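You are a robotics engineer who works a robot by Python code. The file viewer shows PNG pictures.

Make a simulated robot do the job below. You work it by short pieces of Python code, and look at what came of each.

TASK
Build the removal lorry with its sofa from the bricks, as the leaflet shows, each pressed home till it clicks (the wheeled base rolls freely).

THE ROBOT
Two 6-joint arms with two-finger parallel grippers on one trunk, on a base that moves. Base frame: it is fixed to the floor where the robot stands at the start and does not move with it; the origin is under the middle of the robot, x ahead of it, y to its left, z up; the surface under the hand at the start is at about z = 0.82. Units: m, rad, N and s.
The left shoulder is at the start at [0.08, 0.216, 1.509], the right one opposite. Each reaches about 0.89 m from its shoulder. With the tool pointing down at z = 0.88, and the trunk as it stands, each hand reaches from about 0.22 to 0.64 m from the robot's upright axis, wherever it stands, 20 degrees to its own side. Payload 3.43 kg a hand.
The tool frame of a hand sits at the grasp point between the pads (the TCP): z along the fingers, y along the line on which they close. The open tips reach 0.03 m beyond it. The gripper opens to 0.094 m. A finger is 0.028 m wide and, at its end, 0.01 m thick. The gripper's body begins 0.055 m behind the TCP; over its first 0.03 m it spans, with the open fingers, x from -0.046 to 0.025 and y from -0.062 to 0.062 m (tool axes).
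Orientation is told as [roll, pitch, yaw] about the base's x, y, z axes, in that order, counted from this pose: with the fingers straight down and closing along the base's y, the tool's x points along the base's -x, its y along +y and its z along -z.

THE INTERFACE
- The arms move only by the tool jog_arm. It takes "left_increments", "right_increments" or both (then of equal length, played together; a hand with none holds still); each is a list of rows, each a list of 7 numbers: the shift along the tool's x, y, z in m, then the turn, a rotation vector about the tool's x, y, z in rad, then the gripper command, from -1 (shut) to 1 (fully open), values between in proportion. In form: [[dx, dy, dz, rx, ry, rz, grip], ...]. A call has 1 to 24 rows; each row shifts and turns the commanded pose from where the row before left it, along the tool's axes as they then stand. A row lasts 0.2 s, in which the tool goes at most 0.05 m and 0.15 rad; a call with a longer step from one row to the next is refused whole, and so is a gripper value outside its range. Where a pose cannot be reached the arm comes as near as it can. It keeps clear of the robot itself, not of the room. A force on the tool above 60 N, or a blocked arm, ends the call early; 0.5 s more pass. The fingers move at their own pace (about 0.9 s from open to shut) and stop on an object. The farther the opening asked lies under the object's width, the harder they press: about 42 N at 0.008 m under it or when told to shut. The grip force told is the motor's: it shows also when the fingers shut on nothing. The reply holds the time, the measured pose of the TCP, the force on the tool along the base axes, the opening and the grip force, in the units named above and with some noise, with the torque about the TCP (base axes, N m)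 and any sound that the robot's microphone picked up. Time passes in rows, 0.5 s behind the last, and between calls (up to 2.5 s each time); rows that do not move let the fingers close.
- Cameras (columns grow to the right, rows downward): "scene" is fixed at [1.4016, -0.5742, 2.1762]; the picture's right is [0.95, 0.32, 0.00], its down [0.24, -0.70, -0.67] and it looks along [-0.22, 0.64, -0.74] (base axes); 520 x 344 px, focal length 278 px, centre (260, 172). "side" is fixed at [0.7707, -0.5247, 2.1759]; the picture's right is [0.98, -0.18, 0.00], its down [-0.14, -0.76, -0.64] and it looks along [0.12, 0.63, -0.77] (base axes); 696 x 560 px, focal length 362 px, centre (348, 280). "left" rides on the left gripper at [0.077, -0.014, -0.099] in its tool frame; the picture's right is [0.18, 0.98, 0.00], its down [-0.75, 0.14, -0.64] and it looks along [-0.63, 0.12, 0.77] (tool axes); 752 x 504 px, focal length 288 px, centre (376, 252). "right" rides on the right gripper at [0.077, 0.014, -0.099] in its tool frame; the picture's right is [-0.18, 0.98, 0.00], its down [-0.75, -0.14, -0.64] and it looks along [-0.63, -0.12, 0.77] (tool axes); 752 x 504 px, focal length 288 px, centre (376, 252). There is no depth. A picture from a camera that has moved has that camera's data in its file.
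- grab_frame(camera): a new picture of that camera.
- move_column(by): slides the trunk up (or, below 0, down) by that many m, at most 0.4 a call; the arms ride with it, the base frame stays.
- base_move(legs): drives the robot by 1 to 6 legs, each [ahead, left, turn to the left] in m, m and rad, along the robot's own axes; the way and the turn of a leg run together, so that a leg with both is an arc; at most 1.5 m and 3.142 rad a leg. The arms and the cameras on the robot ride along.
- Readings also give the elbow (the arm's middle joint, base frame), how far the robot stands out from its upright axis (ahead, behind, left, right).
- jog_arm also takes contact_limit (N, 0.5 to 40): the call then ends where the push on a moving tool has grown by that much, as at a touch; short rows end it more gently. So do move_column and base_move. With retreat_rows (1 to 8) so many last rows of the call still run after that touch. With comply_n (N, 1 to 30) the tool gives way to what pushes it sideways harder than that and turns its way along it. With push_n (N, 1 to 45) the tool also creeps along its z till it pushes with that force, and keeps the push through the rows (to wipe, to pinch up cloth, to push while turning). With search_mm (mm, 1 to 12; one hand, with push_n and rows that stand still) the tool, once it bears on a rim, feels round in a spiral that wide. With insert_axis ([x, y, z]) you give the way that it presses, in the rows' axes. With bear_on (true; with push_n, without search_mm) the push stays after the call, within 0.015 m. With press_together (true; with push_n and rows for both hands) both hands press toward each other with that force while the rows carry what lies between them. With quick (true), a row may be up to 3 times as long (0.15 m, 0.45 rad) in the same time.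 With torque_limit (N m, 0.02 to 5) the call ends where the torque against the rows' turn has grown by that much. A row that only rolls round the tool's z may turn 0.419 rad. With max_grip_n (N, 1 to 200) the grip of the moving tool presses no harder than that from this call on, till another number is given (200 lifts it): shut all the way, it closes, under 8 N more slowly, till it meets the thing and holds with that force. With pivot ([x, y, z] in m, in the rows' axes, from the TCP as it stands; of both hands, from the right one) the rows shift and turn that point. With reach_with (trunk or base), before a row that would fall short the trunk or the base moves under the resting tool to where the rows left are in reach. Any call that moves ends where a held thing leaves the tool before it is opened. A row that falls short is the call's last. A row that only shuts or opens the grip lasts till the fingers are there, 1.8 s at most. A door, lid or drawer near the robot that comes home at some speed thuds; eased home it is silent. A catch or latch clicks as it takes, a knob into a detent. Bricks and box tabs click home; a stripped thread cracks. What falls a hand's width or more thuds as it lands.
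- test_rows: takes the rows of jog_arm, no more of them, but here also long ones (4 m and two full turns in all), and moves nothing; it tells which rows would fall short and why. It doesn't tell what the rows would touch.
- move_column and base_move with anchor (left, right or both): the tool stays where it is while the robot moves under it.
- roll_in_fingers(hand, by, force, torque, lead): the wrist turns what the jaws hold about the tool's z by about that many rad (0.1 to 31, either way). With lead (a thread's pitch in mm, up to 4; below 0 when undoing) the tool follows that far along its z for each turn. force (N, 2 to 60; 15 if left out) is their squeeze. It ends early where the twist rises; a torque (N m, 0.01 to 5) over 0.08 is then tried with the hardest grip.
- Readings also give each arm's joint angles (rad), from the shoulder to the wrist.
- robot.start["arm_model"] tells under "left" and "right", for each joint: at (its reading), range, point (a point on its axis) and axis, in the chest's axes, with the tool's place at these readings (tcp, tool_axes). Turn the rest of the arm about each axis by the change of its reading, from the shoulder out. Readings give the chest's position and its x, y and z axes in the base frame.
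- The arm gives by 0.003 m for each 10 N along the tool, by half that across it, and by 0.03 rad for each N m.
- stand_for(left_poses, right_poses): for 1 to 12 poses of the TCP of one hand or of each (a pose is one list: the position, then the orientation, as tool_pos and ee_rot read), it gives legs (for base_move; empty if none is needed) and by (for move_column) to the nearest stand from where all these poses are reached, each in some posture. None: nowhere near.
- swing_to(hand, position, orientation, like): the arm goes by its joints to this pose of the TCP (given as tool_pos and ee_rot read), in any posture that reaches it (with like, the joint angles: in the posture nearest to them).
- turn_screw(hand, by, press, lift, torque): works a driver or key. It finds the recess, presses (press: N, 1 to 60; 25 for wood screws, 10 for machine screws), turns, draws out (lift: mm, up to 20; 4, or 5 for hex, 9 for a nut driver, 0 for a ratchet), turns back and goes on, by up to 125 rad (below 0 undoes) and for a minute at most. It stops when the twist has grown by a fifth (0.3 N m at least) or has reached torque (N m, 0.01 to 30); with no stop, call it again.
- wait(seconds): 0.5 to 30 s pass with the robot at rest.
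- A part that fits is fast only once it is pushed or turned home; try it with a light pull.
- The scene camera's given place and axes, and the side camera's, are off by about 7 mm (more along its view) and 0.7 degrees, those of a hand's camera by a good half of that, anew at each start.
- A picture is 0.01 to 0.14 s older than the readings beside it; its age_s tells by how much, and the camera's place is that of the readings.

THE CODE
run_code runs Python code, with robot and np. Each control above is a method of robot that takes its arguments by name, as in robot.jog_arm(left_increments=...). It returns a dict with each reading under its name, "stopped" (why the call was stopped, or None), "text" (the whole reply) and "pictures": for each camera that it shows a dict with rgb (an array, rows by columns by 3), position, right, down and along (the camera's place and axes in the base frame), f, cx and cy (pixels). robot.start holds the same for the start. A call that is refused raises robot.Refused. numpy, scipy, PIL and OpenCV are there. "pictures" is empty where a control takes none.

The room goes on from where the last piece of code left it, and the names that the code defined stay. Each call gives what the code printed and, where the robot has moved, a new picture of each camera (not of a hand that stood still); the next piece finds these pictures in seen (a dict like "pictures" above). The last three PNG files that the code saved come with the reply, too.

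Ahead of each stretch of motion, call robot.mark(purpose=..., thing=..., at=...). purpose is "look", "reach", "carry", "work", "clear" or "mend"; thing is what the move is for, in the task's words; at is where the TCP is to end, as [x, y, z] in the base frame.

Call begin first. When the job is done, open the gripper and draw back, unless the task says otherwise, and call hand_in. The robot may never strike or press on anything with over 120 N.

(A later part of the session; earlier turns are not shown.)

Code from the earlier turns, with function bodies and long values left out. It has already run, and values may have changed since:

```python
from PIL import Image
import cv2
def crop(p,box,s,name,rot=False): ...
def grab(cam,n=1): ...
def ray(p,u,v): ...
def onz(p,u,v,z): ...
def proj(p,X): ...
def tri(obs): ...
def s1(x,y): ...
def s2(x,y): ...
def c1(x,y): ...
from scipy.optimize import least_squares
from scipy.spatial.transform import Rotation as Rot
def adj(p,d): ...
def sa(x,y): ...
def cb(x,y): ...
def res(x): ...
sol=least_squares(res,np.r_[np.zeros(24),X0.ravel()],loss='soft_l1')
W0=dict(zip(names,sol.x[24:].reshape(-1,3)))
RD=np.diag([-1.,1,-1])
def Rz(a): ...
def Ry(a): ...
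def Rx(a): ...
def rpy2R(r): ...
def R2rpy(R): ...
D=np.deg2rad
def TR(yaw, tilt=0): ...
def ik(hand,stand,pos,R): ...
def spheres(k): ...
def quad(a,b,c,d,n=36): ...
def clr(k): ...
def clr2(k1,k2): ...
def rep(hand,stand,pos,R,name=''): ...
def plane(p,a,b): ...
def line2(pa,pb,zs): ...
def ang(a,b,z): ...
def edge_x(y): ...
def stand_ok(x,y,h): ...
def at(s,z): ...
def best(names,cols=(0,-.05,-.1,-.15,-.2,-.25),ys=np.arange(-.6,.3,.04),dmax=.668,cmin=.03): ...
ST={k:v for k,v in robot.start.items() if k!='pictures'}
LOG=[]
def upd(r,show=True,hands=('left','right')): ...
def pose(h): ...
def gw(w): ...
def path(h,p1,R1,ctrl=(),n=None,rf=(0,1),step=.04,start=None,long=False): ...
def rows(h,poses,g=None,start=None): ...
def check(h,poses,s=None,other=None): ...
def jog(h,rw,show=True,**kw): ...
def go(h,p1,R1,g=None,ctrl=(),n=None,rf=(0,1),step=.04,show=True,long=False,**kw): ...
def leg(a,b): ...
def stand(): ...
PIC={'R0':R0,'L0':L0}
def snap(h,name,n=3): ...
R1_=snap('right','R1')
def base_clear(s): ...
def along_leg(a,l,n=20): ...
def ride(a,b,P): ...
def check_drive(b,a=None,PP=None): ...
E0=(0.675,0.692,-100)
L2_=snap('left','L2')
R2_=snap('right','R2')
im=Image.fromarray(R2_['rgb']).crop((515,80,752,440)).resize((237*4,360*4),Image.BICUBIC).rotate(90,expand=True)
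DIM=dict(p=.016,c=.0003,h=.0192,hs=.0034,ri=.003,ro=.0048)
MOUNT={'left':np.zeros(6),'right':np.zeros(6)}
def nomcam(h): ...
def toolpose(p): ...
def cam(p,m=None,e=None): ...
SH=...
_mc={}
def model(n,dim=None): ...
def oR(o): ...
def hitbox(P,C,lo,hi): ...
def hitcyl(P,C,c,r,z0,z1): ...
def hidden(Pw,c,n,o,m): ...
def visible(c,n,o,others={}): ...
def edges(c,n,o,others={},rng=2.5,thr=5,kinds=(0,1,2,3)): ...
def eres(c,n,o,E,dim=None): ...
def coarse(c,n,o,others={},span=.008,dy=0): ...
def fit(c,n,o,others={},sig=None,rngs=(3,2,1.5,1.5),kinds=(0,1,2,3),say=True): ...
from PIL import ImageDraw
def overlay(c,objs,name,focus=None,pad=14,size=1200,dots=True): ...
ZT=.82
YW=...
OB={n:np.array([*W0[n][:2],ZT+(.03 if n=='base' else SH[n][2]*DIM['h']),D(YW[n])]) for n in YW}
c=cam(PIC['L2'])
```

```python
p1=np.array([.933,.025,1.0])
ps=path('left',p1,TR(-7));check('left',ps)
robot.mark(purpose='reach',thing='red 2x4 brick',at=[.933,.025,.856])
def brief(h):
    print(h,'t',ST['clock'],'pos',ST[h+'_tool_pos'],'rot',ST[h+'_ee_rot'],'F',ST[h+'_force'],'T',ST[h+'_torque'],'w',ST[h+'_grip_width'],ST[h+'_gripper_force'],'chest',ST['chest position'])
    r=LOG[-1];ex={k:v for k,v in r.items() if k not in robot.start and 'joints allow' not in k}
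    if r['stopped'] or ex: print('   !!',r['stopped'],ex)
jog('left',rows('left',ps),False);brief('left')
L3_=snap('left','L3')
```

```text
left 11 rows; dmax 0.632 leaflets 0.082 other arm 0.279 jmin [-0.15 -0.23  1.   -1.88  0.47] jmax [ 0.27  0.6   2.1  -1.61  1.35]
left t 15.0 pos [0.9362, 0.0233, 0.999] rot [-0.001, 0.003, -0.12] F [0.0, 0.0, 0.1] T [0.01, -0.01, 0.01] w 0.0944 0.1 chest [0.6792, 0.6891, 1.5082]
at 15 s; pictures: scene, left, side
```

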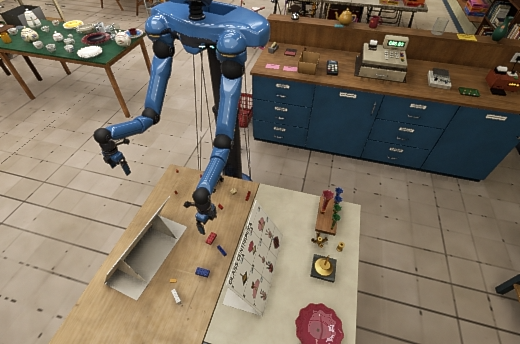

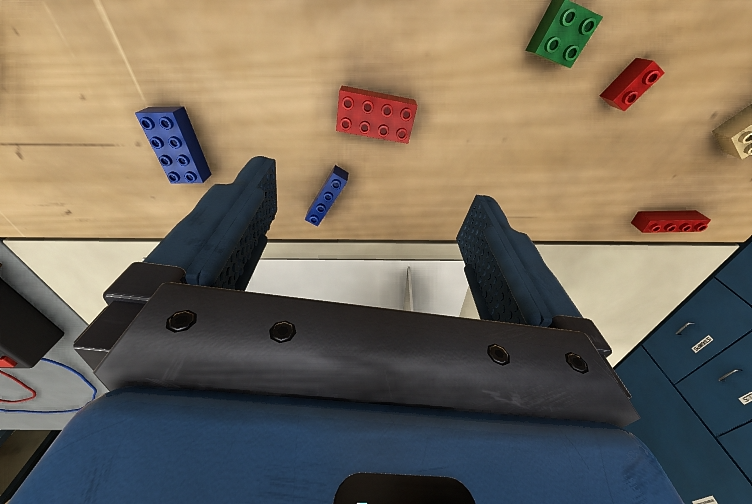

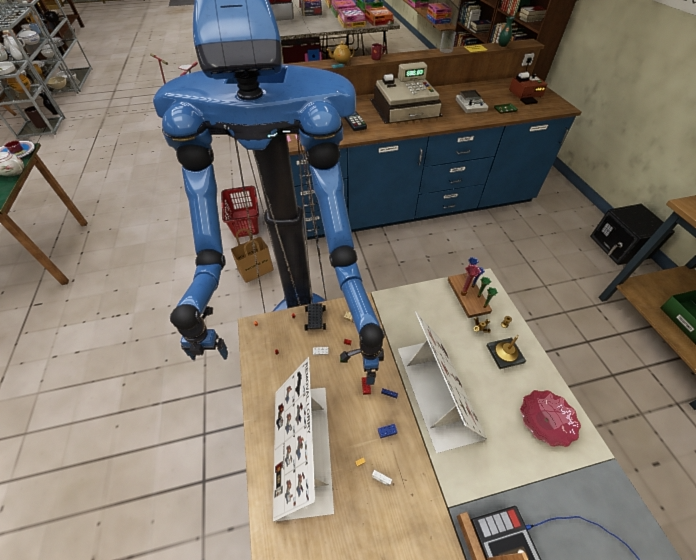

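```python
upd(robot.move_column(by=-0.09),False);brief('left')
L4_=snap('left','L4')
def BA(views,fitdim=True,iters=3,loose=('L1','L2','R1','R2'),init=True):
    global ZT
    ks=list(views);ns=sorted({n for k in ks for n in views[k]});dk=['p','c','h','hs','ri']
    E={}
    for k in ks:
        c=cam(PIC[k],e=PIC[k].get('e'))
        for n in views[k]:
            o=coarse(c,n,OB[n],OB,span=.006,dy=0 if SH[n][4] else 4) if init else OB[n]
            o=fit(c,n,o,OB,sig=[.01,.01,.002,.1,1e-6,1e-6],say=False);E[k,n]=edges(c,n,o,OB,1.5)
    def unpack(x):
        m={'left':x[0:6]*1e-3,'right':x[6:12]*1e-3};zt,hb=x[12:14]*1e-3;dim=dict(DIM);dim.update(zip(dk,x[14:19]*1e-3))
        e=dict(zip(ks,x[19:19+6*len(ks)].reshape(-1,6)*1e-3));q=x[19+6*len(ks):].reshape(-1,3)*1e-3
        ob={n:np.array([a[0],a[1],zt+(hb if n=='base' else SH[n][2]*dim['h']),a[2]]) for n,a in zip(ns,q)}
        return m,zt,hb,dim,e,ob
    x0=np.r_[MOUNT['left'],MOUNT['right'],ZT,OB['base'][2]-ZT,[DIM[k] for k in dk],np.zeros(6*len(ks)),np.ravel([OB[n][[0,1,3]] for n in ns])]*1e3
    def f(x):
        m,zt,hb,dim,e,ob=unpack(x);r=[x[:12]/np.tile([3,3,3,6,6,6],2),(x[14:19]-x0[14:19])/(.5 if fitdim else 1e-3),(x-x0)/1e3]
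        for k in ks:
            r.append(e[k]/(np.array([.0003]*3+[.0012]*3)*(np.array([5,5,1.5,1.5,1.5,1.5]) if k in loose else 1)));c=cam(PIC[k],m[PIC[k]['hand']],e[k])
            for n in views[k]:
                q=eres(c,n,ob[n],E[k,n],dim);r.append(q/np.sqrt(np.sqrt(1+(q/.4)**2))/.6)
        return np.concatenate(r)
    s=least_squares(f,x0);m,ZT,hb,dim,e,ob=unpack(s.x);sd=np.sqrt(np.diag(np.linalg.inv(s.jac.T@s.jac)))
    print('mountL',s.x[:6].round(2),sd[:6].round(2));print('mountR',s.x[6:12].round(2),sd[6:12].round(2));print('zt,hb,dims',s.x[12:19].round(3),sd[12:19].round(3))
    MOUNT.update(m);OB.update(ob);DIM.update(dim)
    for k in ks:
        PIC[k]['e']=e[k];c=cam(PIC[k],e=e[k]);print(k,(e[k]*1e3).round(2),{n:(len(E[k,n][0]),round(float(np.median(abs(eres(c,n,ob[n],E[k,n])))),2)) for n in views[k] if len(E[k,n][0])})
    for n in ns: print(n,(ob[n][:3]*1e3).round(2),np.degrees(ob[n][3]).round(2))
VIEWS={'L0':['orange','rr2','red24','blue14'],'L1':['orange','rr2','tile','win'],'R0':['tan','plate'],'R1':['rr1','rr2','base','tan','red14'],'L2':['base','tan','red14','plate','green','red12','rr2'],'L3':['red24','blue24','blue14','green','red12','red14'],'L4':['red24','blue24','blue14','green','red12']}
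BA(VIEWS)
overlay(cam(L4_,e=L4_['e']),OB,'a.png',['red24'])
```

```text
left t 16.6 pos [0.9353, 0.0231, 0.9095] rot [-0.001, 0.003, -0.122] F [-0.3, -0.7, -0.6] T [-0.01, -0.01, -0.01] w 0.0944 0.0 chest [0.6783, 0.6896, 1.4193]
red24 not seen
blue14 not seen
rr2 not seen
tile not seen
win not seen
mountL [-4.57  1.48  1.92  0.95 -3.14 -2.04] [0.99 1.02 2.18 0.96 1.27 1.  ]
mountR [ 4.88  0.95 -2.02 -0.75  3.75 -2.28] [1.38 1.35 2.18 2.   1.94 1.53]
zt,hb,dims [8.22551e+02 3.16140e+01 1.59690e+01 4.29000e-01 1.86750e+01 4.22800e+00
 2.90600e+00] [2.226 0.268 0.029 0.046 0.072 0.046 0.015]
L0 [ 0.01 -0.03  0.03 -0.17 -0.07 -0.02] {'orange': (58, 0.16), 'rr2': (54, 0.16)}
L1 [-0.04  0.76 -0.06  0.47  0.1  -0.01] {'orange': (54, 0.16)}
R0 [-0.03  0.02  0.01  0.34 -0.02 -0.29] {'tan': (125, 0.24), 'plate': (134, 0.36)}
R1 [-0.49 -0.    0.03 -0.35  0.68  0.86] {'rr1': (58, 0.2), 'rr2': (60, 0.19), 'base': (462, 0.44), 'tan': (129, 0.22), 'red14': (127, 0.27)}
L2 [ 0.45 -0.51  0.73  0.22 -0.74 -0.97] {'base': (379, 0.2), 'tan': (136, 0.09), 'red14': (147, 0.13), 'plate': (207, 0.12), 'green': (135, 0.16), 'red12': (93, 0.11), 'rr2': (54, 0.12)}
L3 [-0.04  0.42 -0.43 -0.2   0.4   0.51] {'red24': (204, 0.18), 'blue24': (183, 0.11), 'blue14': (156, 0.11), 'green': (126, 0.15), 'red12': (93, 0.11), 'red14': (145, 0.16)}
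L4 [ 0.07 -0.42  0.08 -0.21 -0.56  0.01] {'red24': (204, 0.16), 'blue24': (164, 0.11), 'blue14': (132, 0.07), 'green': (121, 0.08), 'red12': (55, 0.09)}
base [775.57 373.48 854.17] 83.05
blue14 [1014.2   -21.12  841.23] -119.91
blue24 [ 971.62 -155.56  841.23] -85.39
green [867.79 157.34 841.23] -13.62
orange [514.42 392.9  841.23] -9.79
plate [777.47 210.85 828.78] -97.43
red12 [895.51 227.91 841.23] 63.7
red14 [1019.08  354.17  841.23] 5.04
red24 [932.19  24.8  841.23] -6.11
rr1 [680.69 403.45 841.23] 16.51
rr2 [596.64 236.06 841.23] 11.91
tan [923.02 355.24 841.23] -33.67
tile [ 854.71 -237.21  828.78] -74.7
win [ 913.3  -300.58  859.9 ] -127.7
at 17 s; pictures: scene, right, left, side, a.png
```

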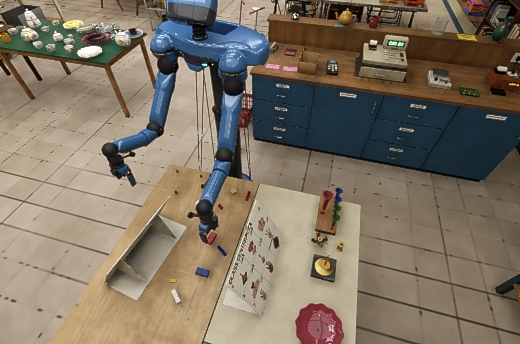

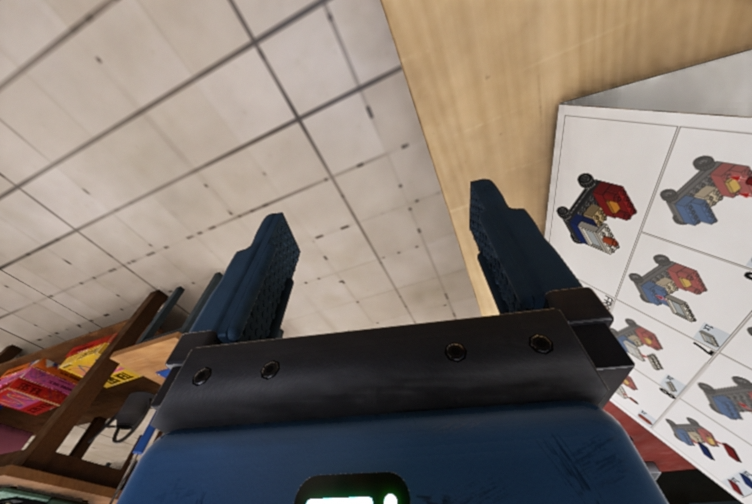

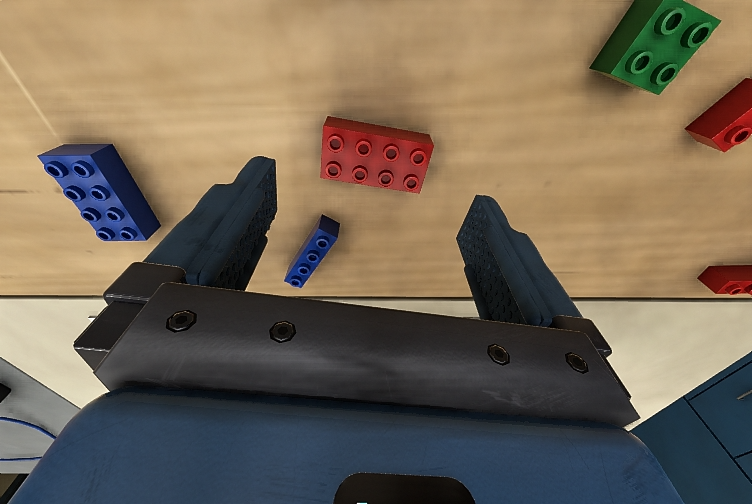

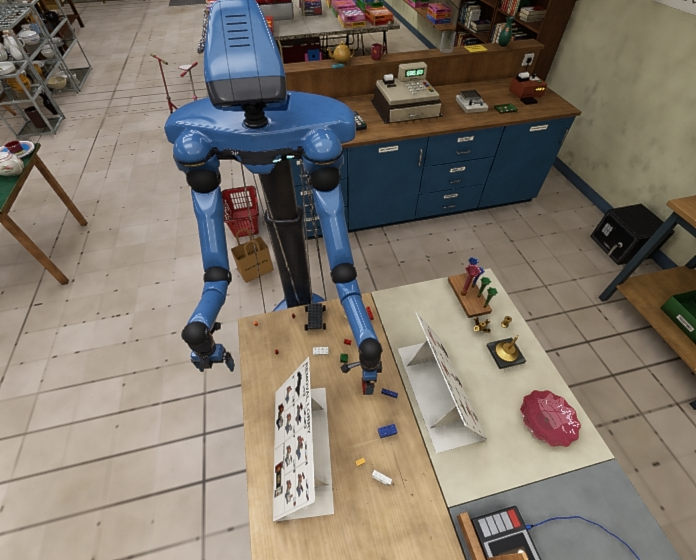

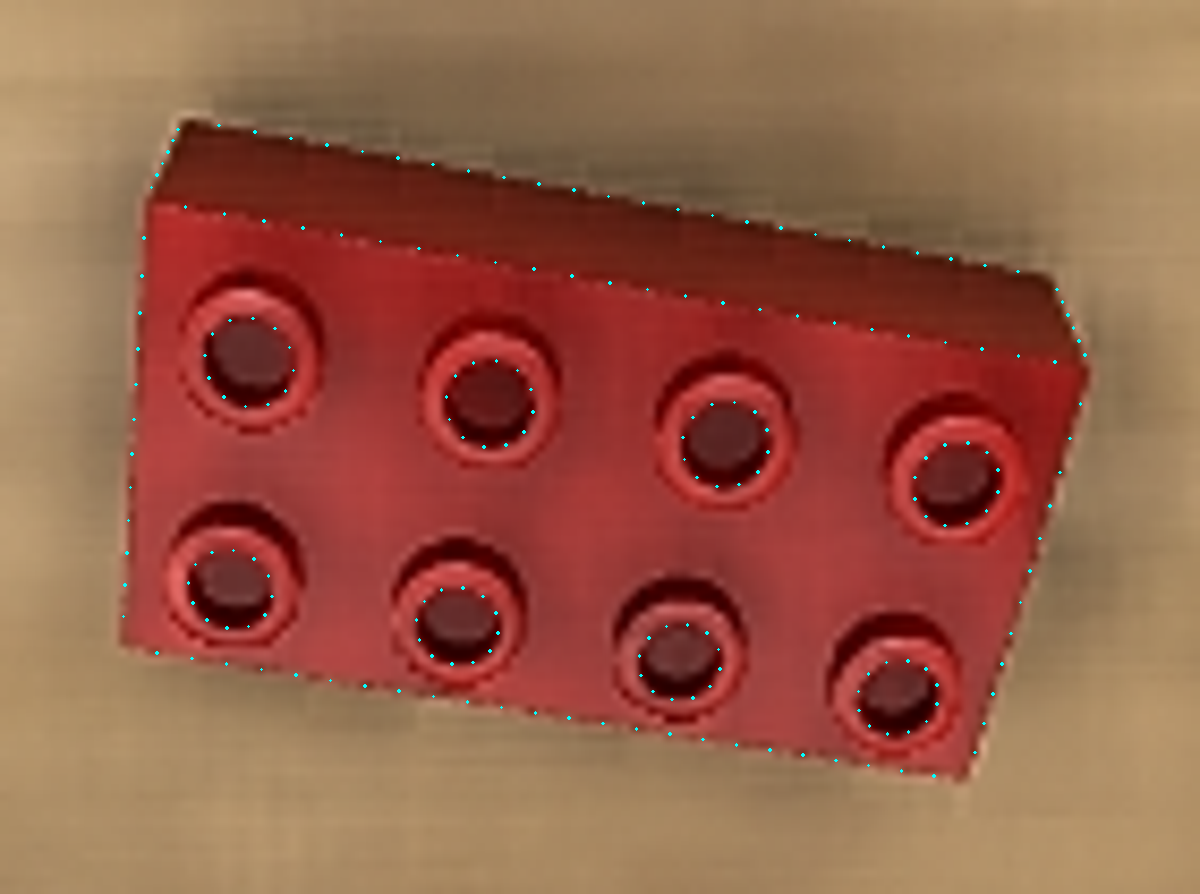

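```python
import inspect
GAM=2.2
def edges(c,n,o,others={},rng=2.5,thr=5,kinds=(0,1,2,3)):
    V,Pw,Tw,K,uv=visible(c,n,o,others);I=np.where(V&np.isin(K,kinds))[0]
    if len(I)==0: return I,np.zeros((0,2)),np.zeros((0,2))
    t=proj(c,Pw[I]+Tw[I]*1e-4)-uv[I];t/=np.linalg.norm(t,axis=1)[:,None];N=np.stack([-t[:,1],t[:,0]],1)
    out=proj(c,Pw[I]+np.cross(Tw[I],[0,0,1])*1e-4)-uv[I];N*=np.where((N*out).sum(1)<0,-1,1)[:,None]
    s=np.arange(-rng-.5,rng+.51,.125);S=uv[I][:,None]+s[None,:,None]*N[:,None]-.5
    im=((c['rgb']/255.)**GAM).astype(np.float32)
    def samp(S): return cv2.remap(im,S[...,0].astype(np.float32),S[...,1].astype(np.float32),cv2.INTER_CUBIC)
    pr=(samp(S)+samp(S+.7*t[:,None])+samp(S-.7*t[:,None]))/3
    pr=pr*255/GAM*(np.maximum(pr.mean((1,2),keepdims=True),.005)**(1/GAM-1))
    g=pr[:,8:]-pr[:,:-8];s=s[4:-4];G=np.linalg.norm(g,axis=2)/1.7
    G=np.where((K[I]==3)[:,None]&(g.sum(2)<0),0,G)
    pk=np.zeros_like(G,bool);pk[:,1:-1]=(G[:,1:-1]>=G[:,:-2])&(G[:,1:-1]>G[:,2:])
    sc=G*pk*np.exp(-.5*(s/(rng*.8))**2);j=sc.argmax(1);ok=sc.max(1)>thr
    return I[ok],(uv[I]+s[j][:,None]*N)[ok],N[ok]
VIEWS['L0']=['orange','rr2'];VIEWS['L1']=['orange']
BA(VIEWS,init=False)
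def mosaic(ims,name,cols=2):
    w=max(i.width for i in ims);h=max(i.height for i in ims);M=Image.new('RGB',(w*cols,h*((len(ims)+cols-1)//cols)))
    for k,i in enumerate(ims): M.paste(i,(w*(k%cols),h*(k//cols)))
    M.save(name)
def cr(p,box,s): 
    im=Image.fromarray(np.clip(255*(p['rgb']/255.)**.6,0,255).astype(np.uint8)).crop(box);return im.resize((im.width*s,im.height*s),Image.BICUBIC)
mosaic([cr(L4_,(220,145,300,245),8),cr(L4_,(445,180,525,280),8)],'a.png')
mosaic([cr(R2_,(240,200,320,300),8),cr(R1_,(455,165,535,265),8)],'b.png')
```

```text
mountL [-4.71  1.63  1.46  1.37 -2.74 -2.15] [0.99 1.02 2.17 0.97 1.29 1.01]
mountR [ 4.94  1.17 -1.55 -1.15  2.63 -2.21] [1.37 1.33 2.17 1.91 1.88 1.53]
zt,hb,dims [8.22884e+02 3.18360e+01 1.59630e+01 4.52000e-01 1.88530e+01 4.24100e+00
 2.95600e+00] [2.223 0.263 0.029 0.047 0.073 0.048 0.015]
L0 [ 0.01 -0.03  0.03 -0.16 -0.07 -0.02] {'orange': (54, 0.17), 'rr2': (54, 0.14)}
L1 [-0.08  0.75 -0.07  0.52  0.11 -0.04] {'orange': (54, 0.15)}
R0 [-0.03  0.03  0.02  0.33  0.04 -0.26] {'tan': (125, 0.2), 'plate': (129, 0.27)}
R1 [-0.58  0.01 -0.   -0.5   0.47  0.78] {'rr1': (56, 0.17), 'rr2': (60, 0.16), 'base': (464, 0.31), 'tan': (126, 0.17), 'red14': (120, 0.18)}
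L2 [ 0.55 -0.6   0.66  0.25 -0.6  -1.36] {'base': (376, 0.18), 'tan': (132, 0.09), 'red14': (143, 0.11), 'plate': (200, 0.13), 'green': (128, 0.17), 'red12': (93, 0.1), 'rr2': (54, 0.11)}
L3 [-0.01  0.41 -0.42 -0.11  0.42  0.63] {'red24': (204, 0.16), 'blue24': (166, 0.13), 'blue14': (154, 0.13), 'green': (125, 0.14), 'red12': (91, 0.12), 'red14': (141, 0.16)}
L4 [ 0.04 -0.41  0.12 -0.28 -0.59  0.09] {'red24': (203, 0.14), 'blue24': (151, 0.13), 'blue14': (132, 0.09), 'green': (119, 0.08), 'red12': (53, 0.12)}
base [775.71 373.37 854.72] 83.02
blue14 [1014.22  -21.02  841.74] -119.92
blue24 [ 971.71 -155.5   841.74] -85.34
green [867.82 157.36 841.74] -13.61
orange [514.45 392.93 841.74] -19.39
plate [777.53 210.77 829.17] -97.45
red12 [895.48 227.9  841.74] 63.71
red14 [1018.96  354.02  841.74] 5.05
red24 [932.21  24.88 841.74] -6.14
rr1 [680.83 403.2  841.74] 24.09
rr2 [596.77 236.02 841.74] 19.93
tan [923.04 355.12 841.74] -33.7
at 17 s; pictures: a.png, b.png
```

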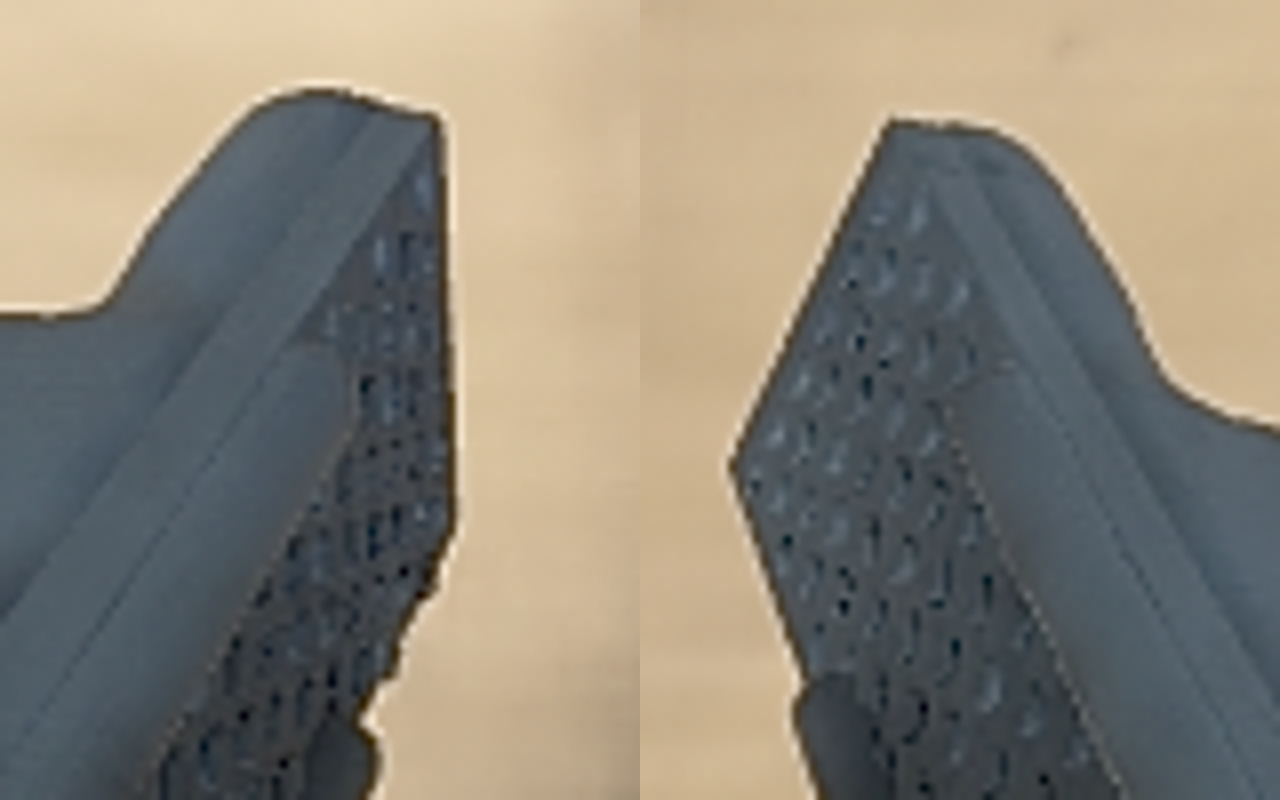

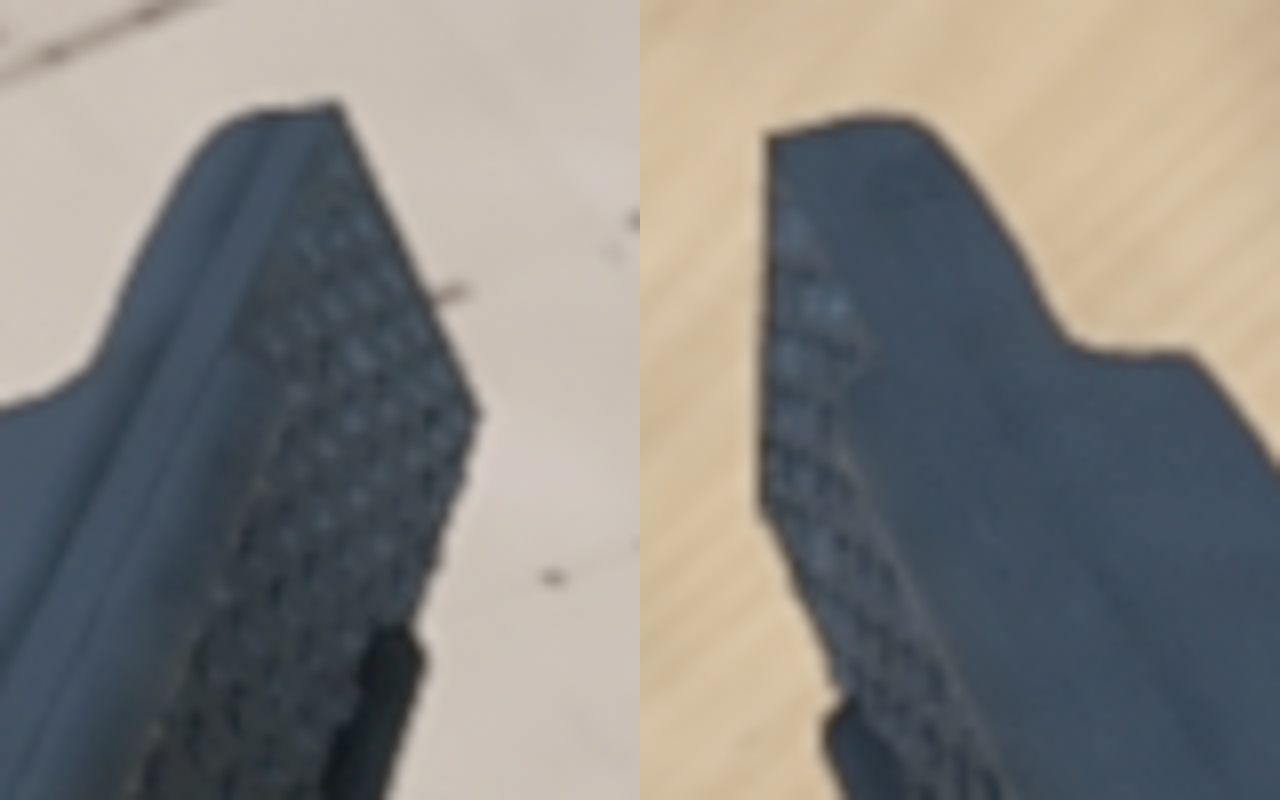

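```python
TIP={'left':np.array([(220+438/8,145+116/8),(220+455/8,145+535/8),(445+250/8,180+120/8),(445+90/8,180+466/8)]),
'right':np.array([(240+338/8,200+100/8),(240+482/8,200+412/8),(455+127/8,165+135/8),(455+119/8,165+505/8)])}
def toolcam(h,m=None):
    m=MOUNT[h] if m is None else m
    c,M=nomcam(h);A=Rot.from_rotvec(m[3:]).as_matrix()@M
    return dict(position=c+m[:3],right=A[:,0],down=A[:,1],along=A[:,2],f=288.5,cx=376,cy=252)
for h in TIP:
  for w in (.094,):
    def f(x):
        P=np.array([[x[6],-w/2,.03],[-x[6],-w/2,.03],[x[6],w/2,.03],[-x[6],w/2,.03]])
        return np.r_[(proj(toolcam(h,x[:6]),P)-TIP[h]).ravel()/.3,(x[3:6]-MOUNT[h][3:])/.0015]
    s=least_squares(f,np.r_[MOUNT[h],.014],x_scale=1e-3);print(h,(s.x*1e3).round(2),s.fun.round(1),(MOUNT[h]*1e3).round(2))
for k,p in PIC.items():
    t,R=p['tcp'];t2,R2=p['tp'] if 'tp' in p else toolpose(p);print(k,(R.T@(t2-t)*1e3).round(2),(Rot.from_matrix(R.T@R2).as_rotvec()*1e3).round(1))
```

```text
left [-5.11  1.65  5.66 -0.18 -2.72  0.23 13.47] [ 0.3  0.3 -0.1 -2.2  0.4 -0.3 -0.7  2.2 -1.   0.   1.6] [-4.71  1.63  1.46  1.37 -2.74 -2.15]
right [ 5.44 -0.04  3.09  0.53  2.69 -4.34 13.31] [ 0.   0.2  0.3  2.   0.4 -0.2 -0.7 -1.9  1.1  0.  -1.4] [ 4.94  1.17 -1.55 -1.15  2.63 -2.21]
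R0 [-0.23 -0.36  0.96] [ 2.1  2.  -1. ]
L0 [-0.3   0.01  0.09] [0.8 0.2 2.4]
L1 [-0.67 -0.55 -0.26] [-0.8 -2.4  4.2]
R1 [ 0.13 -0.16 -0.1 ] [3.4 1.5 0.5]
L2 [ 0.96  1.07 -0.06] [-0.8 -0.1 -0.9]
R2 [ 0.27  1.3  -1.46] [ 1.9 -0.2 -1.2]
L3 [ 0.4   1.01 -1.41] [-0.9 -0.6  1.4]
L4 [ 0.11  2.12 -0.98] [-2.2  1.4  0.5]
at 17 s; pictures: none, as the robot has not moved
```

```python
dz=.0034
MOUNT['left'][2]+=dz;MOUNT['right'][2]+=dz;ZT-=dz
for n in OB:
    if n not in('tile','win'): OB[n][2]-=dz
HB=OB['base'][2]-ZT
c=cam(L4_);o=fit(c,'red24',OB['red24'],OB,sig=[.01,.01,.001,.2,1e-6,1e-6])
tgt=np.array([o[0],o[1],o[2]-.0192+.0055+.03]);Rt=TR(np.degrees(o[3]))
ps=path('left',tgt,Rt,start=c['T'],n=4);check('left',ps)
robot.mark(purpose='reach',thing='red 2x4 brick',at=tgt.tolist())
rw=rows('left',ps,gw(.082),start=c['T'])+[[0]*6+[gw(.082)]]+[[0]*6+[-1]]
jog('left',rw,False);brief('left')
p=snap('left','L5');c=cam(p)
def intool(c,o):
    t,R=c['T'];q=R.T@(o[:3]-t);Q=R.T@oR(o);print('  in tool mm',(q*1e3).round(2),'rot deg',np.degrees(Rot.from_matrix(Q@RD).as_rotvec()).round(2));return q,Q
o=fit(c,'red24',coarse(c,'red24',OB['red24'],span=.003),OB,sig=[.01,.01,.002,.2,.02,.02]);HELD={'left':intool(c,o)}
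for n in ('blue14','blue24'): fit(c,n,coarse(c,n,OB[n],span=.003),OB,sig=[.01,.01,.002,.2,1e-6,1e-6])
print(c['T'][0])
overlay(c,{'red24':o},'a.png',pad=30)
```

```text
red24 [932.05  25.32 838.44] [-6.11  0.   -0.  ] n 204 med 0.13
left 4 rows; dmax 0.659 leaflets 0.113 other arm 0.331 jmin [ 0.27  0.6   0.77 -1.58  1.35] jmax [ 0.28  0.63  0.98 -1.4   1.36]
left t 19.0 pos [0.9327, 0.0238, 0.8528] rot [0.0, -0.003, -0.108] F [0.3, 0.1, -0.3] T [0.02, -0.03, 0.0] w 0.0626 41.8 chest [0.6783, 0.6894, 1.4193]
   !! None {'left_mean force': [0.0, -0.03, 0.08], 'right_mean force': [0.06, 0.03, -0.22]}
red24 [932.56  25.27 838.77] [-5.85 -0.05 -0.36] n 170 med 0.14
  in tool mm [ 1.17  0.24 15.62] rot deg [ 0.15 -0.16 -0.22]
blue14 [1014.29  -21.17  838.99] [-119.51   -0.     -0.  ] n 26 med 0.11
blue24 [ 972.07 -155.9   838.58] [-85.28   0.    -0.  ] n 44 med 0.06
[0.93364236 0.02488197 0.85439291]
at 19 s; pictures: scene, left, side, a.png
```

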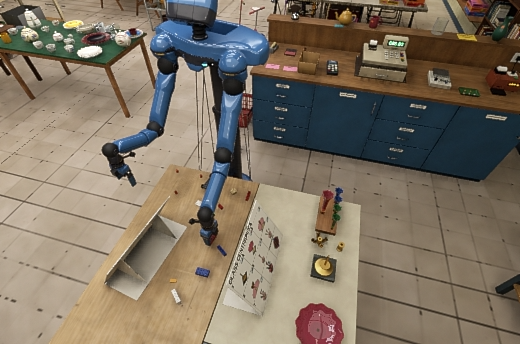

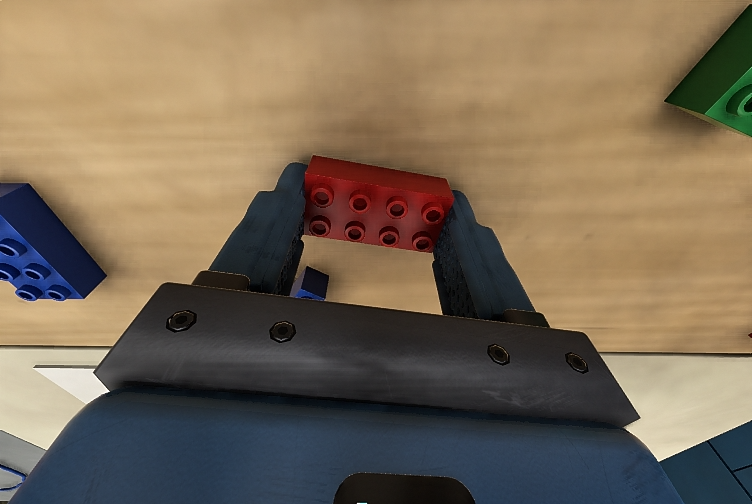

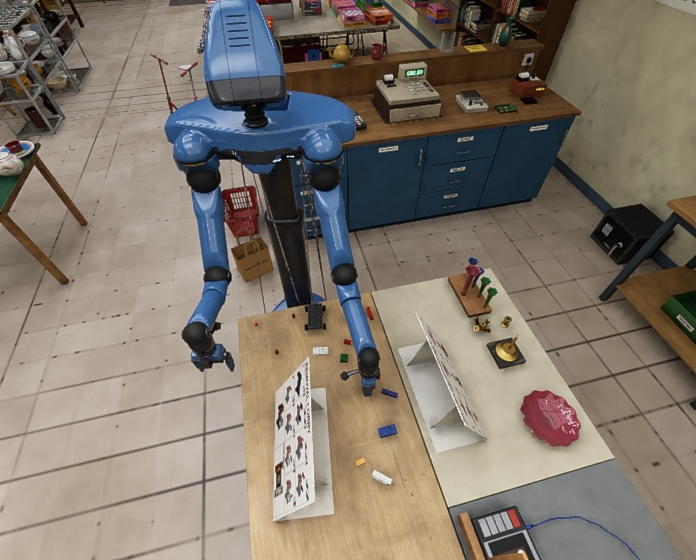

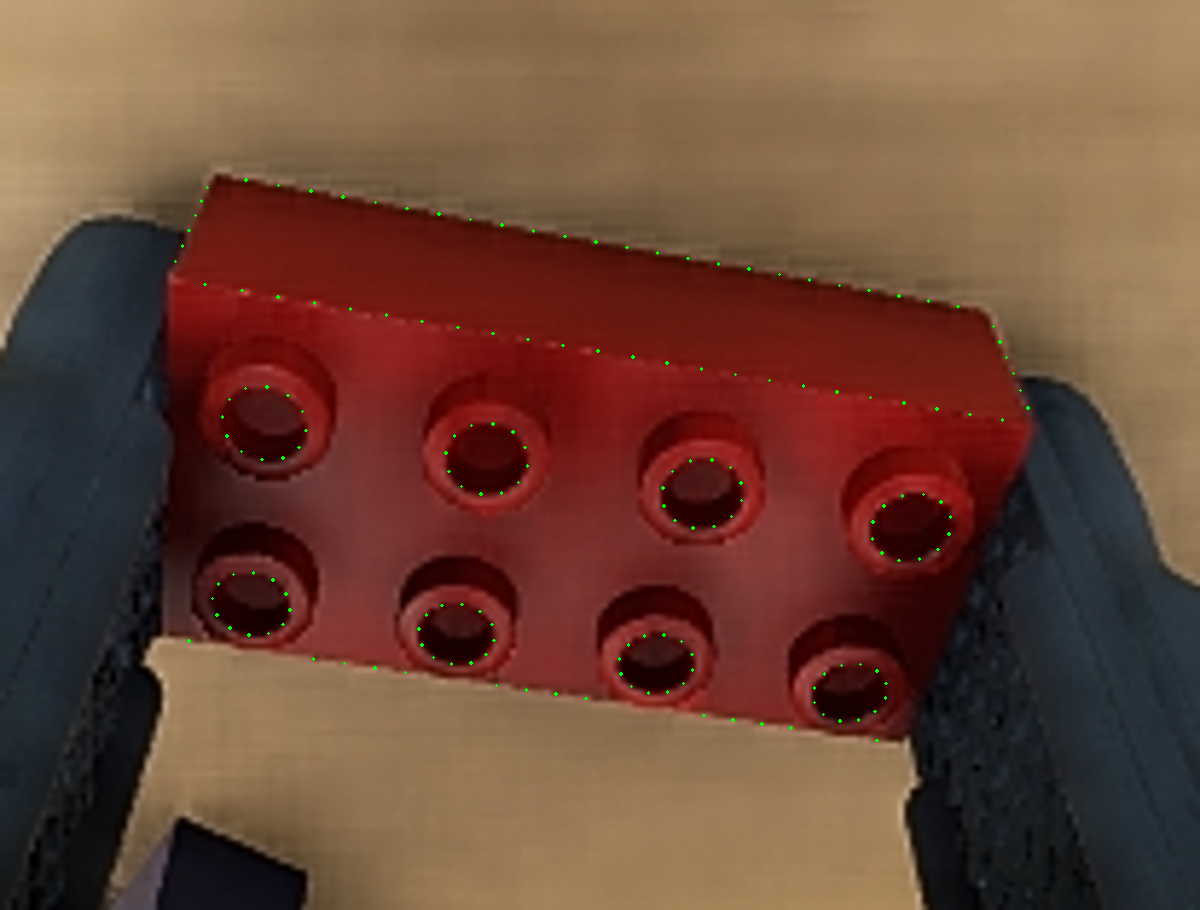

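```python
H1=.0192
SLOT={'red24':(-.048,0,1),'blue24':(.048,0,1),'tan':(0,0,1),'tile':(-.04,0,4/3),'blue14':(.04,0,2),'red14':(-.056,0,2),'rr1':(-.04,-.024,2),'rr2':(-.04,.024,2),'win':(.056,0,3),'plate':(.048,0,10/3),'orange':(.056,-.008,13/3)}
BUILT=['base'];SLOT['base']=(0,0,0)
def slot(n,b=None,dyaw=180):
    b=OB['base'] if b is None else b;s=SLOT[n];k=DIM['p']/.016
    return b[:3]+oR(b)@[s[0]*k,s[1]*k,s[2]*H1],oR(b)@Rz(D(dyaw))
def parts(b,names=None):
    b=np.r_[b,np.zeros(6-len(b))]
    return {n:np.r_[slot(n,b)[0],b[3:]] for n in (names or BUILT)}
def toolfor(h,n,up=0,dyaw=180,b=None):
    p,R=slot(n,b,dyaw);q,Q=HELD[h];Rt=R@Q.T;return p+[0,0,up]-Rt@q,Rt
def now(h): 
    p=grab(h,1);p['hand']=h;return toolpose(p)
def heldpose(c,h):
    t,R=c['T'];q,Q=HELD[h];M=R@Q;y=np.arctan2(M[1,0],M[0,0]);return np.r_[t+R@q,y,Rot.from_matrix(Rz(-y)@M).as_rotvec()[:2]]
def fitlorry(c,b,others={},sig=(.01,.01,.0005,.1,.002,.002),rngs=(3,2,1.5,1.5),names=None,say=True):
    o0=np.r_[b,np.zeros(6-len(b))];o=o0.copy();sig=np.array(sig);names=names or BUILT
    for rg in rngs:
        PP=parts(o);E={n:edges(c,n,PP[n],{**PP,**others},rg) for n in names};E={n:e for n,e in E.items() if len(e[0])}
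        def f(x):
            PP=parts(o0+x*sig);return np.r_[np.concatenate([eres(c,n,PP[n],E[n]) for n in E])/.5,x]
        s=least_squares(f,(o-o0)/sig,loss='cauchy',f_scale=1.2);o=o0+s.x*sig
    PP=parts(o)
    if say: print('lorry',(o[:3]*1e3).round(2),np.degrees(o[3:]).round(2),{n:(len(E[n][0]),round(float(np.median(abs(eres(c,n,PP[n],E[n])))),2)) for n in E})
    return o
def measure(h,n,name,dyaw=180,hs=(.001,.001,.001,.02,.01,.01),ls=(.01,.01,.0005,.1,.002,.002),png='a.png',p=None,store=True,rngs=(3,2,1.5,1.5)):
    p=p or snap(h,name);c=cam(p)
    o=fit(c,n,heldpose(c,h),parts(OB['base']),sig=hs);hd=intool(c,o)
    b=fitlorry(c,OB['base'],{n:o},sig=ls,rngs=rngs)
    if store: HELD[h]=hd;OB['base']=b[:4].copy()
    ps_,Rs=slot(n,b,dyaw);e=oR(b).T@(o[:3]-ps_)
    print('  part minus slot (lorry axes) mm',(e*1e3).round(2),'rot deg',np.degrees(oR(b).T@Rot.from_matrix(oR(o)@Rs.T).as_rotvec()).round(2))
    overlay(c,{**parts(b),n:o},png,pad=20);return c,o,b
T0=c['T'];p1,R1=toolfor('left','red24',.013)
ps=path('left',p1,R1,ctrl=[T0[0]+[0,0,.1],p1+[0,0,.07]],start=T0,rf=(.08,.9));check('left',ps);print(np.array([a[0] for a in ps]).round(3))
robot.mark(purpose='carry',thing='red 2x4 brick',at=toolfor('left','red24')[0].tolist())
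jog('left',rows('left',ps,start=T0),False);brief('left')
c,o,b=measure('left','red24','L6')
```

```text
left 15 rows; dmax 0.652 leaflets 0.096 other arm 0.261 jmin [-0.24 -0.22  0.84 -1.97  0.23] jmax [ 0.27  0.62  2.09 -1.45  1.37]
[[0.933 0.026 0.866]
 [0.927 0.036 0.886]
 [0.916 0.056 0.904]
 [0.904 0.079 0.917]
 [0.89  0.104 0.926]
 [0.877 0.129 0.933]
 [0.863 0.154 0.938]
 [0.849 0.18  0.941]
 [0.835 0.205 0.942]
 [0.821 0.231 0.942]
 [0.807 0.257 0.94 ]
 [0.793 0.282 0.935]
 [0.78  0.306 0.925]
 [0.771 0.322 0.91 ]
 [0.769 0.325 0.899]]
left t 22.6 pos [0.7688, 0.3252, 0.8966] rot [0.0, -0.002, -1.692] F [-0.2, 0.3, 0.0] T [0.02, -0.03, 0.0] w 0.0626 41.6 chest [0.6782, 0.6895, 1.4193]
red24 [769.2  326.99 881.73] [-96.82  -0.12  -0.  ] n 170 med 0.23
  in tool mm [ 1.08  0.24 15.59] rot deg [ 0.15  0.08 -0.24]
lorry [776.09 373.19 850.67] [ 8.311e+01 -6.000e-02 -6.400e-01] {'base': (225, 0.32)}
  part minus slot (lorry axes) mm [ 1.55  1.26 12.38] rot deg [0.18 0.64 0.06]
at 23 s; pictures: scene, left, side, a.png
```

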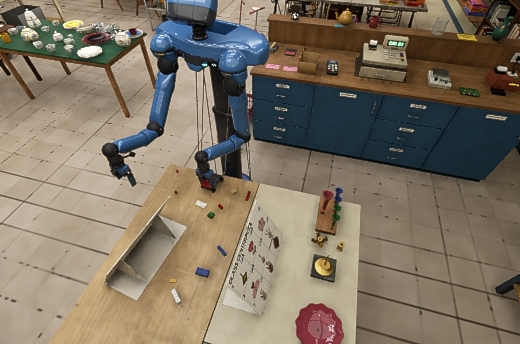

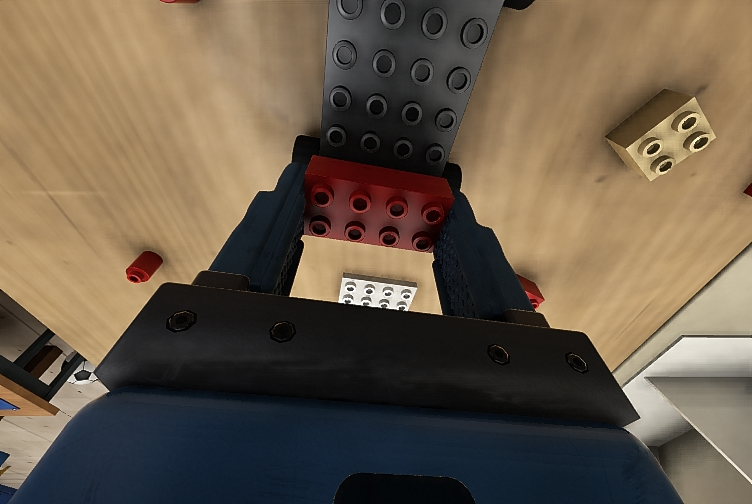

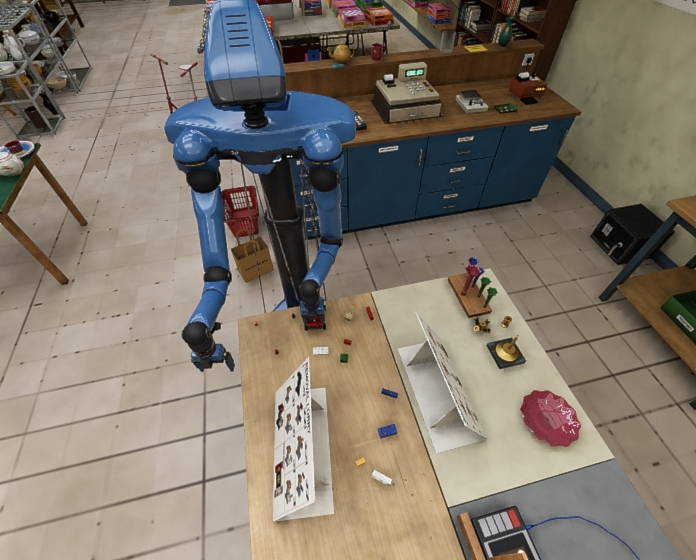

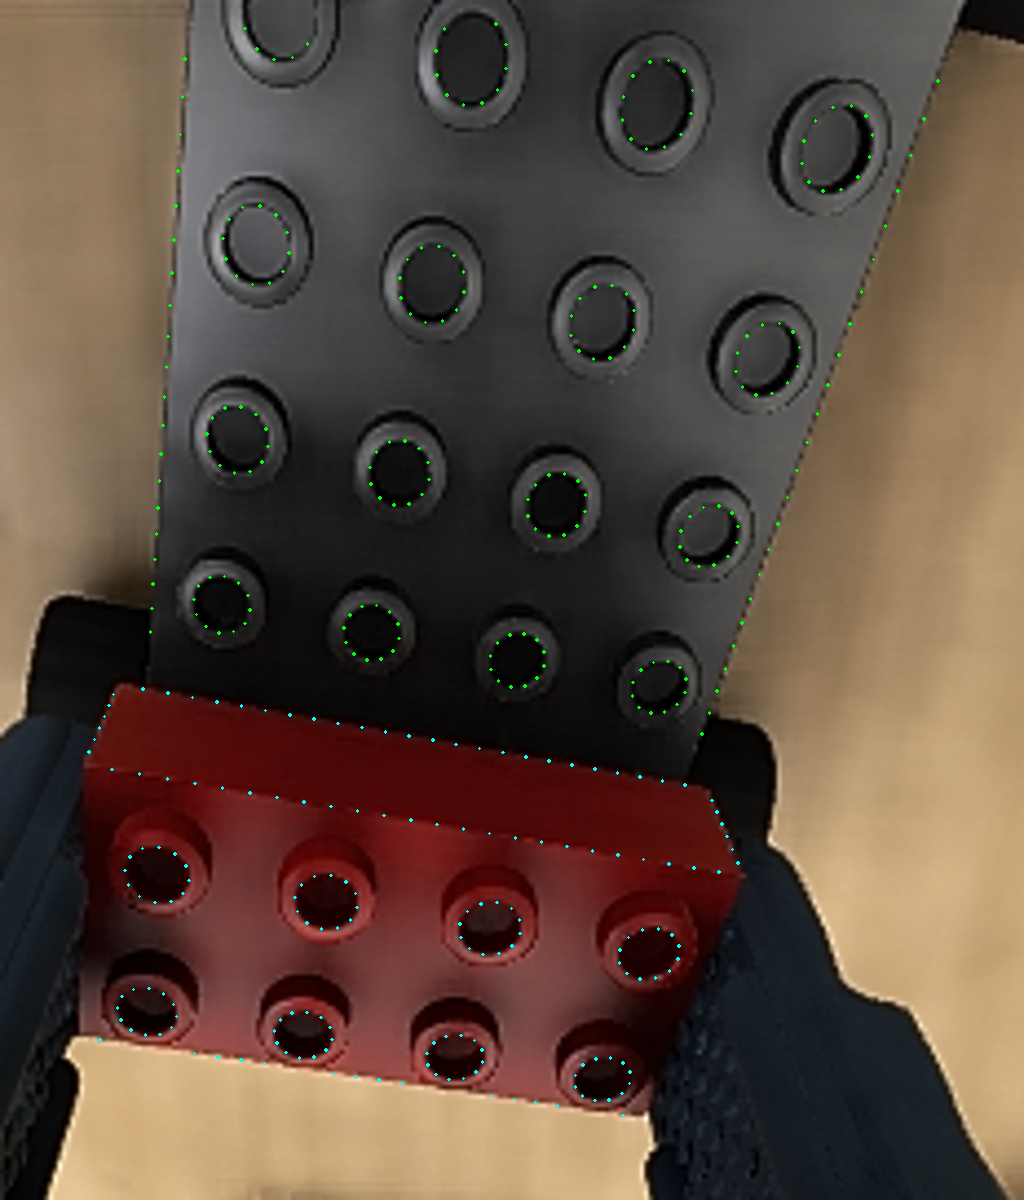

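```python
def proj(p,X):
    X=np.array(X)-p['position'];zz=X@p['along'];x=(X@p['right'])/zz;y=(X@p['down'])/zz
    k=1+p.get('k1',0)*np.minimum(x*x+y*y,4)
    return np.stack([p['cx']+p['f']*x*k,p['cy']+p['f']*y*k],-1)
VIEWS['L6']=['base','tan','rr2','plate'];VIEWS['L5']=['blue24','blue14','green']
OB['base'][2]=ZT+HB
def BA2(views,free):
    ks=list(views);ns=sorted({n for k in ks for n in views[k]});dk=['p','c','h','hs','ri'];E={}
    for k in ks:
        c=cam(PIC[k]);oth=dict(OB)
        if k=='L6': oth['red24']=heldpose(c,'left')
        for n in views[k]:
            o=fit(c,n,OB[n],oth,sig=[.01,.01,.002,.1,.01,.01],say=False);E[k,n]=edges(c,n,o,oth,1.5)
    N0=16
    def unpack(x):
        m=x[0:6]*1e-3;zt,hb=x[6:8]*1e-3;dim=dict(DIM);dim.update(zip(dk,x[-5:]*1e-3))
        e=dict(zip(ks,x[N0:N0+6*len(ks)].reshape(-1,6)*1e-3));q=x[N0+6*len(ks):-5].reshape(-1,3)*1e-3
        ob={n:np.array([a[0],a[1],zt+(hb if n=='base' else SH[n][2]*dim['h']),a[2],*(x[12:14]*1e-3*(n=='base'))]) for n,a in zip(ns,q)}
        return m,zt,hb,dim,e,ob
    x0=np.r_[MOUNT['left'],ZT,HB,np.zeros(8),np.zeros(6*len(ks)),np.ravel([OB[n][[0,1,3]] for n in ns]),[DIM[k] for k in dk]]*1e3
    def f(x,det=False):
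        m,zt,hb,dim,e,ob=unpack(x);r=[(x-x0)[:6]/[1,1,.1,6,6,6],(x-x0)[-5:]/.5,(x-x0)/1e3,x[8:16]/np.array(free)];dd={}
        for k in ks:
            r.append(e[k]/(np.array([.0002]*3+[.0007]*3)*(np.array([5,5,1.5,1.5,1.5,1.5]) if k in('L1','L2') else 1)));c=cam(PIC[k],m,e[k]);c['f']+=x[8];c['cx']+=x[9];c['cy']+=x[10];c['k1']=x[11]*1e-3
            for n in views[k]:
                q=eres(c,n,ob[n],E[k,n],dim)+(model(n)[2][E[k,n][0]]==3)*x[14];r.append(q/np.sqrt(np.sqrt(1+(q/.4)**2))/.6)
                if len(q): dd[k+n]=round(float(np.median(abs(q))),2)
        return dd if det else np.concatenate(r)
    s=least_squares(f,x0);sd=np.sqrt(np.diag(np.linalg.inv(s.jac.T@s.jac)))
    np.set_printoptions(suppress=True,linewidth=160)
    print('cost',s.cost,'mount',s.x[:6].round(2),'zt hb',s.x[6:8].round(2),'f cx cy k1 tilt bias',s.x[8:15].round(2),sd[8:15].round(2),'dims',s.x[-5:].round(3));print(f(s.x,True));print(s.x[N0:N0+6*len(ks)].reshape(-1,6).round(2));return s.x,unpack(s.x)
VL={k:v for k,v in VIEWS.items() if k[0]=='L'}
z=1e-3
r1=BA2(VL,[z,z,z,z,z,z,1,z]);r2=BA2(VL,[z,z,z,z,20,20,1,z]);r3=BA2(VL,[5,5,5,50,20,20,1,z])
```

```text
rr2 not seen
cost 254.05085473210548 mount [-4.67  1.14  4.86  0.75 -2.84 -2.39] zt hb [819.18  31.68] f cx cy k1 tilt bias [ 0.    0.   -0.   -0.   -0.   -0.   -0.29] [0.   0.   0.   0.   0.   0.   0.05] dims [15.973  0.464 18.914  4.172  3.211]
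{'L0orange': 0.16, 'L0rr2': 0.14, 'L1orange': 0.17, 'L2base': 0.15, 'L2tan': 0.08, 'L2red14': 0.12, 'L2plate': 0.11, 'L2green': 0.12, 'L2red12': 0.11, 'L2rr2': 0.09, 'L3red24': 0.16, 'L3blue24': 0.11, 'L3blue14': 0.1, 'L3green': 0.14, 'L3red12': 0.11, 'L3red14': 0.14, 'L4red24': 0.13, 'L4blue24': 0.14, 'L4blue14': 0.09, 'L4green': 0.13, 'L4red12': 0.15, 'L6base': 0.18, 'L6tan': 0.12, 'L6plate': 0.16, 'L5blue24': 0.03, 'L5blue14': 0.12, 'L5green': 0.55}
[[-0.   -0.03  0.01 -0.07  0.01 -0.02]
 [ 0.07  0.87 -0.08  0.44  0.04  0.02]
 [ 0.83 -0.63  0.39 -0.51 -0.62 -1.49]
 [ 0.09  0.27 -0.39 -0.66  0.35  0.46]
 [ 0.16 -0.53  0.03 -0.89 -0.54 -0.1 ]
 [-0.04  0.03  0.4   0.28 -0.74  0.33]
 [-0.24  0.23 -0.2   0.51  0.09  0.01]]
rr2 not seen
cost 252.46097136852597 mount [-4.68  1.09  4.86  0.63 -2.85 -2.45] zt hb [819.18  31.6 ] f cx cy k1 tilt bias [ 0.    0.   -0.   -0.   -7.78 -1.88 -0.29] [0.   0.   0.   0.   4.1  3.68 0.05] dims [15.978  0.473 18.913  4.176  3.208]
{'L0orange': 0.16, 'L0rr2': 0.14, 'L1orange': 0.17, 'L2base': 0.15, 'L2tan': 0.09, 'L2red14': 0.12, 'L2plate': 0.11, 'L2green': 0.12, 'L2red12': 0.11, 'L2rr2': 0.09, 'L3red24': 0.16, 'L3blue24': 0.11, 'L3blue14': 0.1, 'L3green': 0.14, 'L3red12': 0.11, 'L3red14': 0.14, 'L4red24': 0.13, 'L4blue24': 0.14, 'L4blue14': 0.09, 'L4green': 0.13, 'L4red12': 0.15, 'L6base': 0.17, 'L6tan': 0.12, 'L6plate': 0.16, 'L5blue24': 0.02, 'L5blue14': 0.13, 'L5green': 0.55}
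[[-0.   -0.03  0.01 -0.07  0.   -0.02]
 [ 0.07  0.87 -0.08  0.44  0.04  0.02]
 [ 0.8  -0.61  0.38 -0.55 -0.76 -1.47]
 [ 0.09  0.27 -0.38 -0.7   0.36  0.43]
 [ 0.16 -0.52  0.04 -0.93 -0.55 -0.12]
 [-0.04  0.03  0.4   0.32 -0.79  0.37]
 [-0.24  0.24 -0.2   0.49  0.09  0.01]]
rr2 not seen
cost 249.98276553049402 mount [-4.38  1.41  4.86  0.23 -3.52 -2.97] zt hb [818.99  31.61] f cx cy k1 tilt bias [ 0.45  0.64  0.16 -0.05 -5.64 -1.5  -0.29] [0.41 0.37 0.5  0.72 4.22 3.75 0.05] dims [15.976  0.465 18.924  4.171  3.209]
{'L0orange': 0.17, 'L0rr2': 0.14, 'L1orange': 0.17, 'L2base': 0.15, 'L2tan': 0.08, 'L2red14': 0.12, 'L2plate': 0.11, 'L2green': 0.12, 'L2red12': 0.11, 'L2rr2': 0.1, 'L3red24': 0.15, 'L3blue24': 0.1, 'L3blue14': 0.11, 'L3green': 0.14, 'L3red12': 0.11, 'L3red14': 0.14, 'L4red24': 0.13, 'L4blue24': 0.13, 'L4blue14': 0.1, 'L4green': 0.16, 'L4red12': 0.15, 'L6base': 0.15, 'L6tan': 0.13, 'L6plate': 0.18, 'L5blue24': 0.04, 'L5blue14': 0.1, 'L5green': 0.54}
[[ 0.   -0.04  0.03 -0.19 -0.04 -0.02]
 [ 0.12  0.81 -0.07  0.4   0.03  0.04]
 [ 0.94 -0.5   0.38 -0.38 -0.76 -1.51]
 [ 0.    0.34 -0.3  -0.44  0.42  0.42]
 [ 0.17 -0.53  0.04 -0.91 -0.52 -0.1 ]
 [-0.04  0.03  0.33  0.21 -0.67  0.33]
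 [-0.19  0.19 -0.24  0.43  0.05  0.06]]
at 23 s; pictures: none, as the robot has not moved
```

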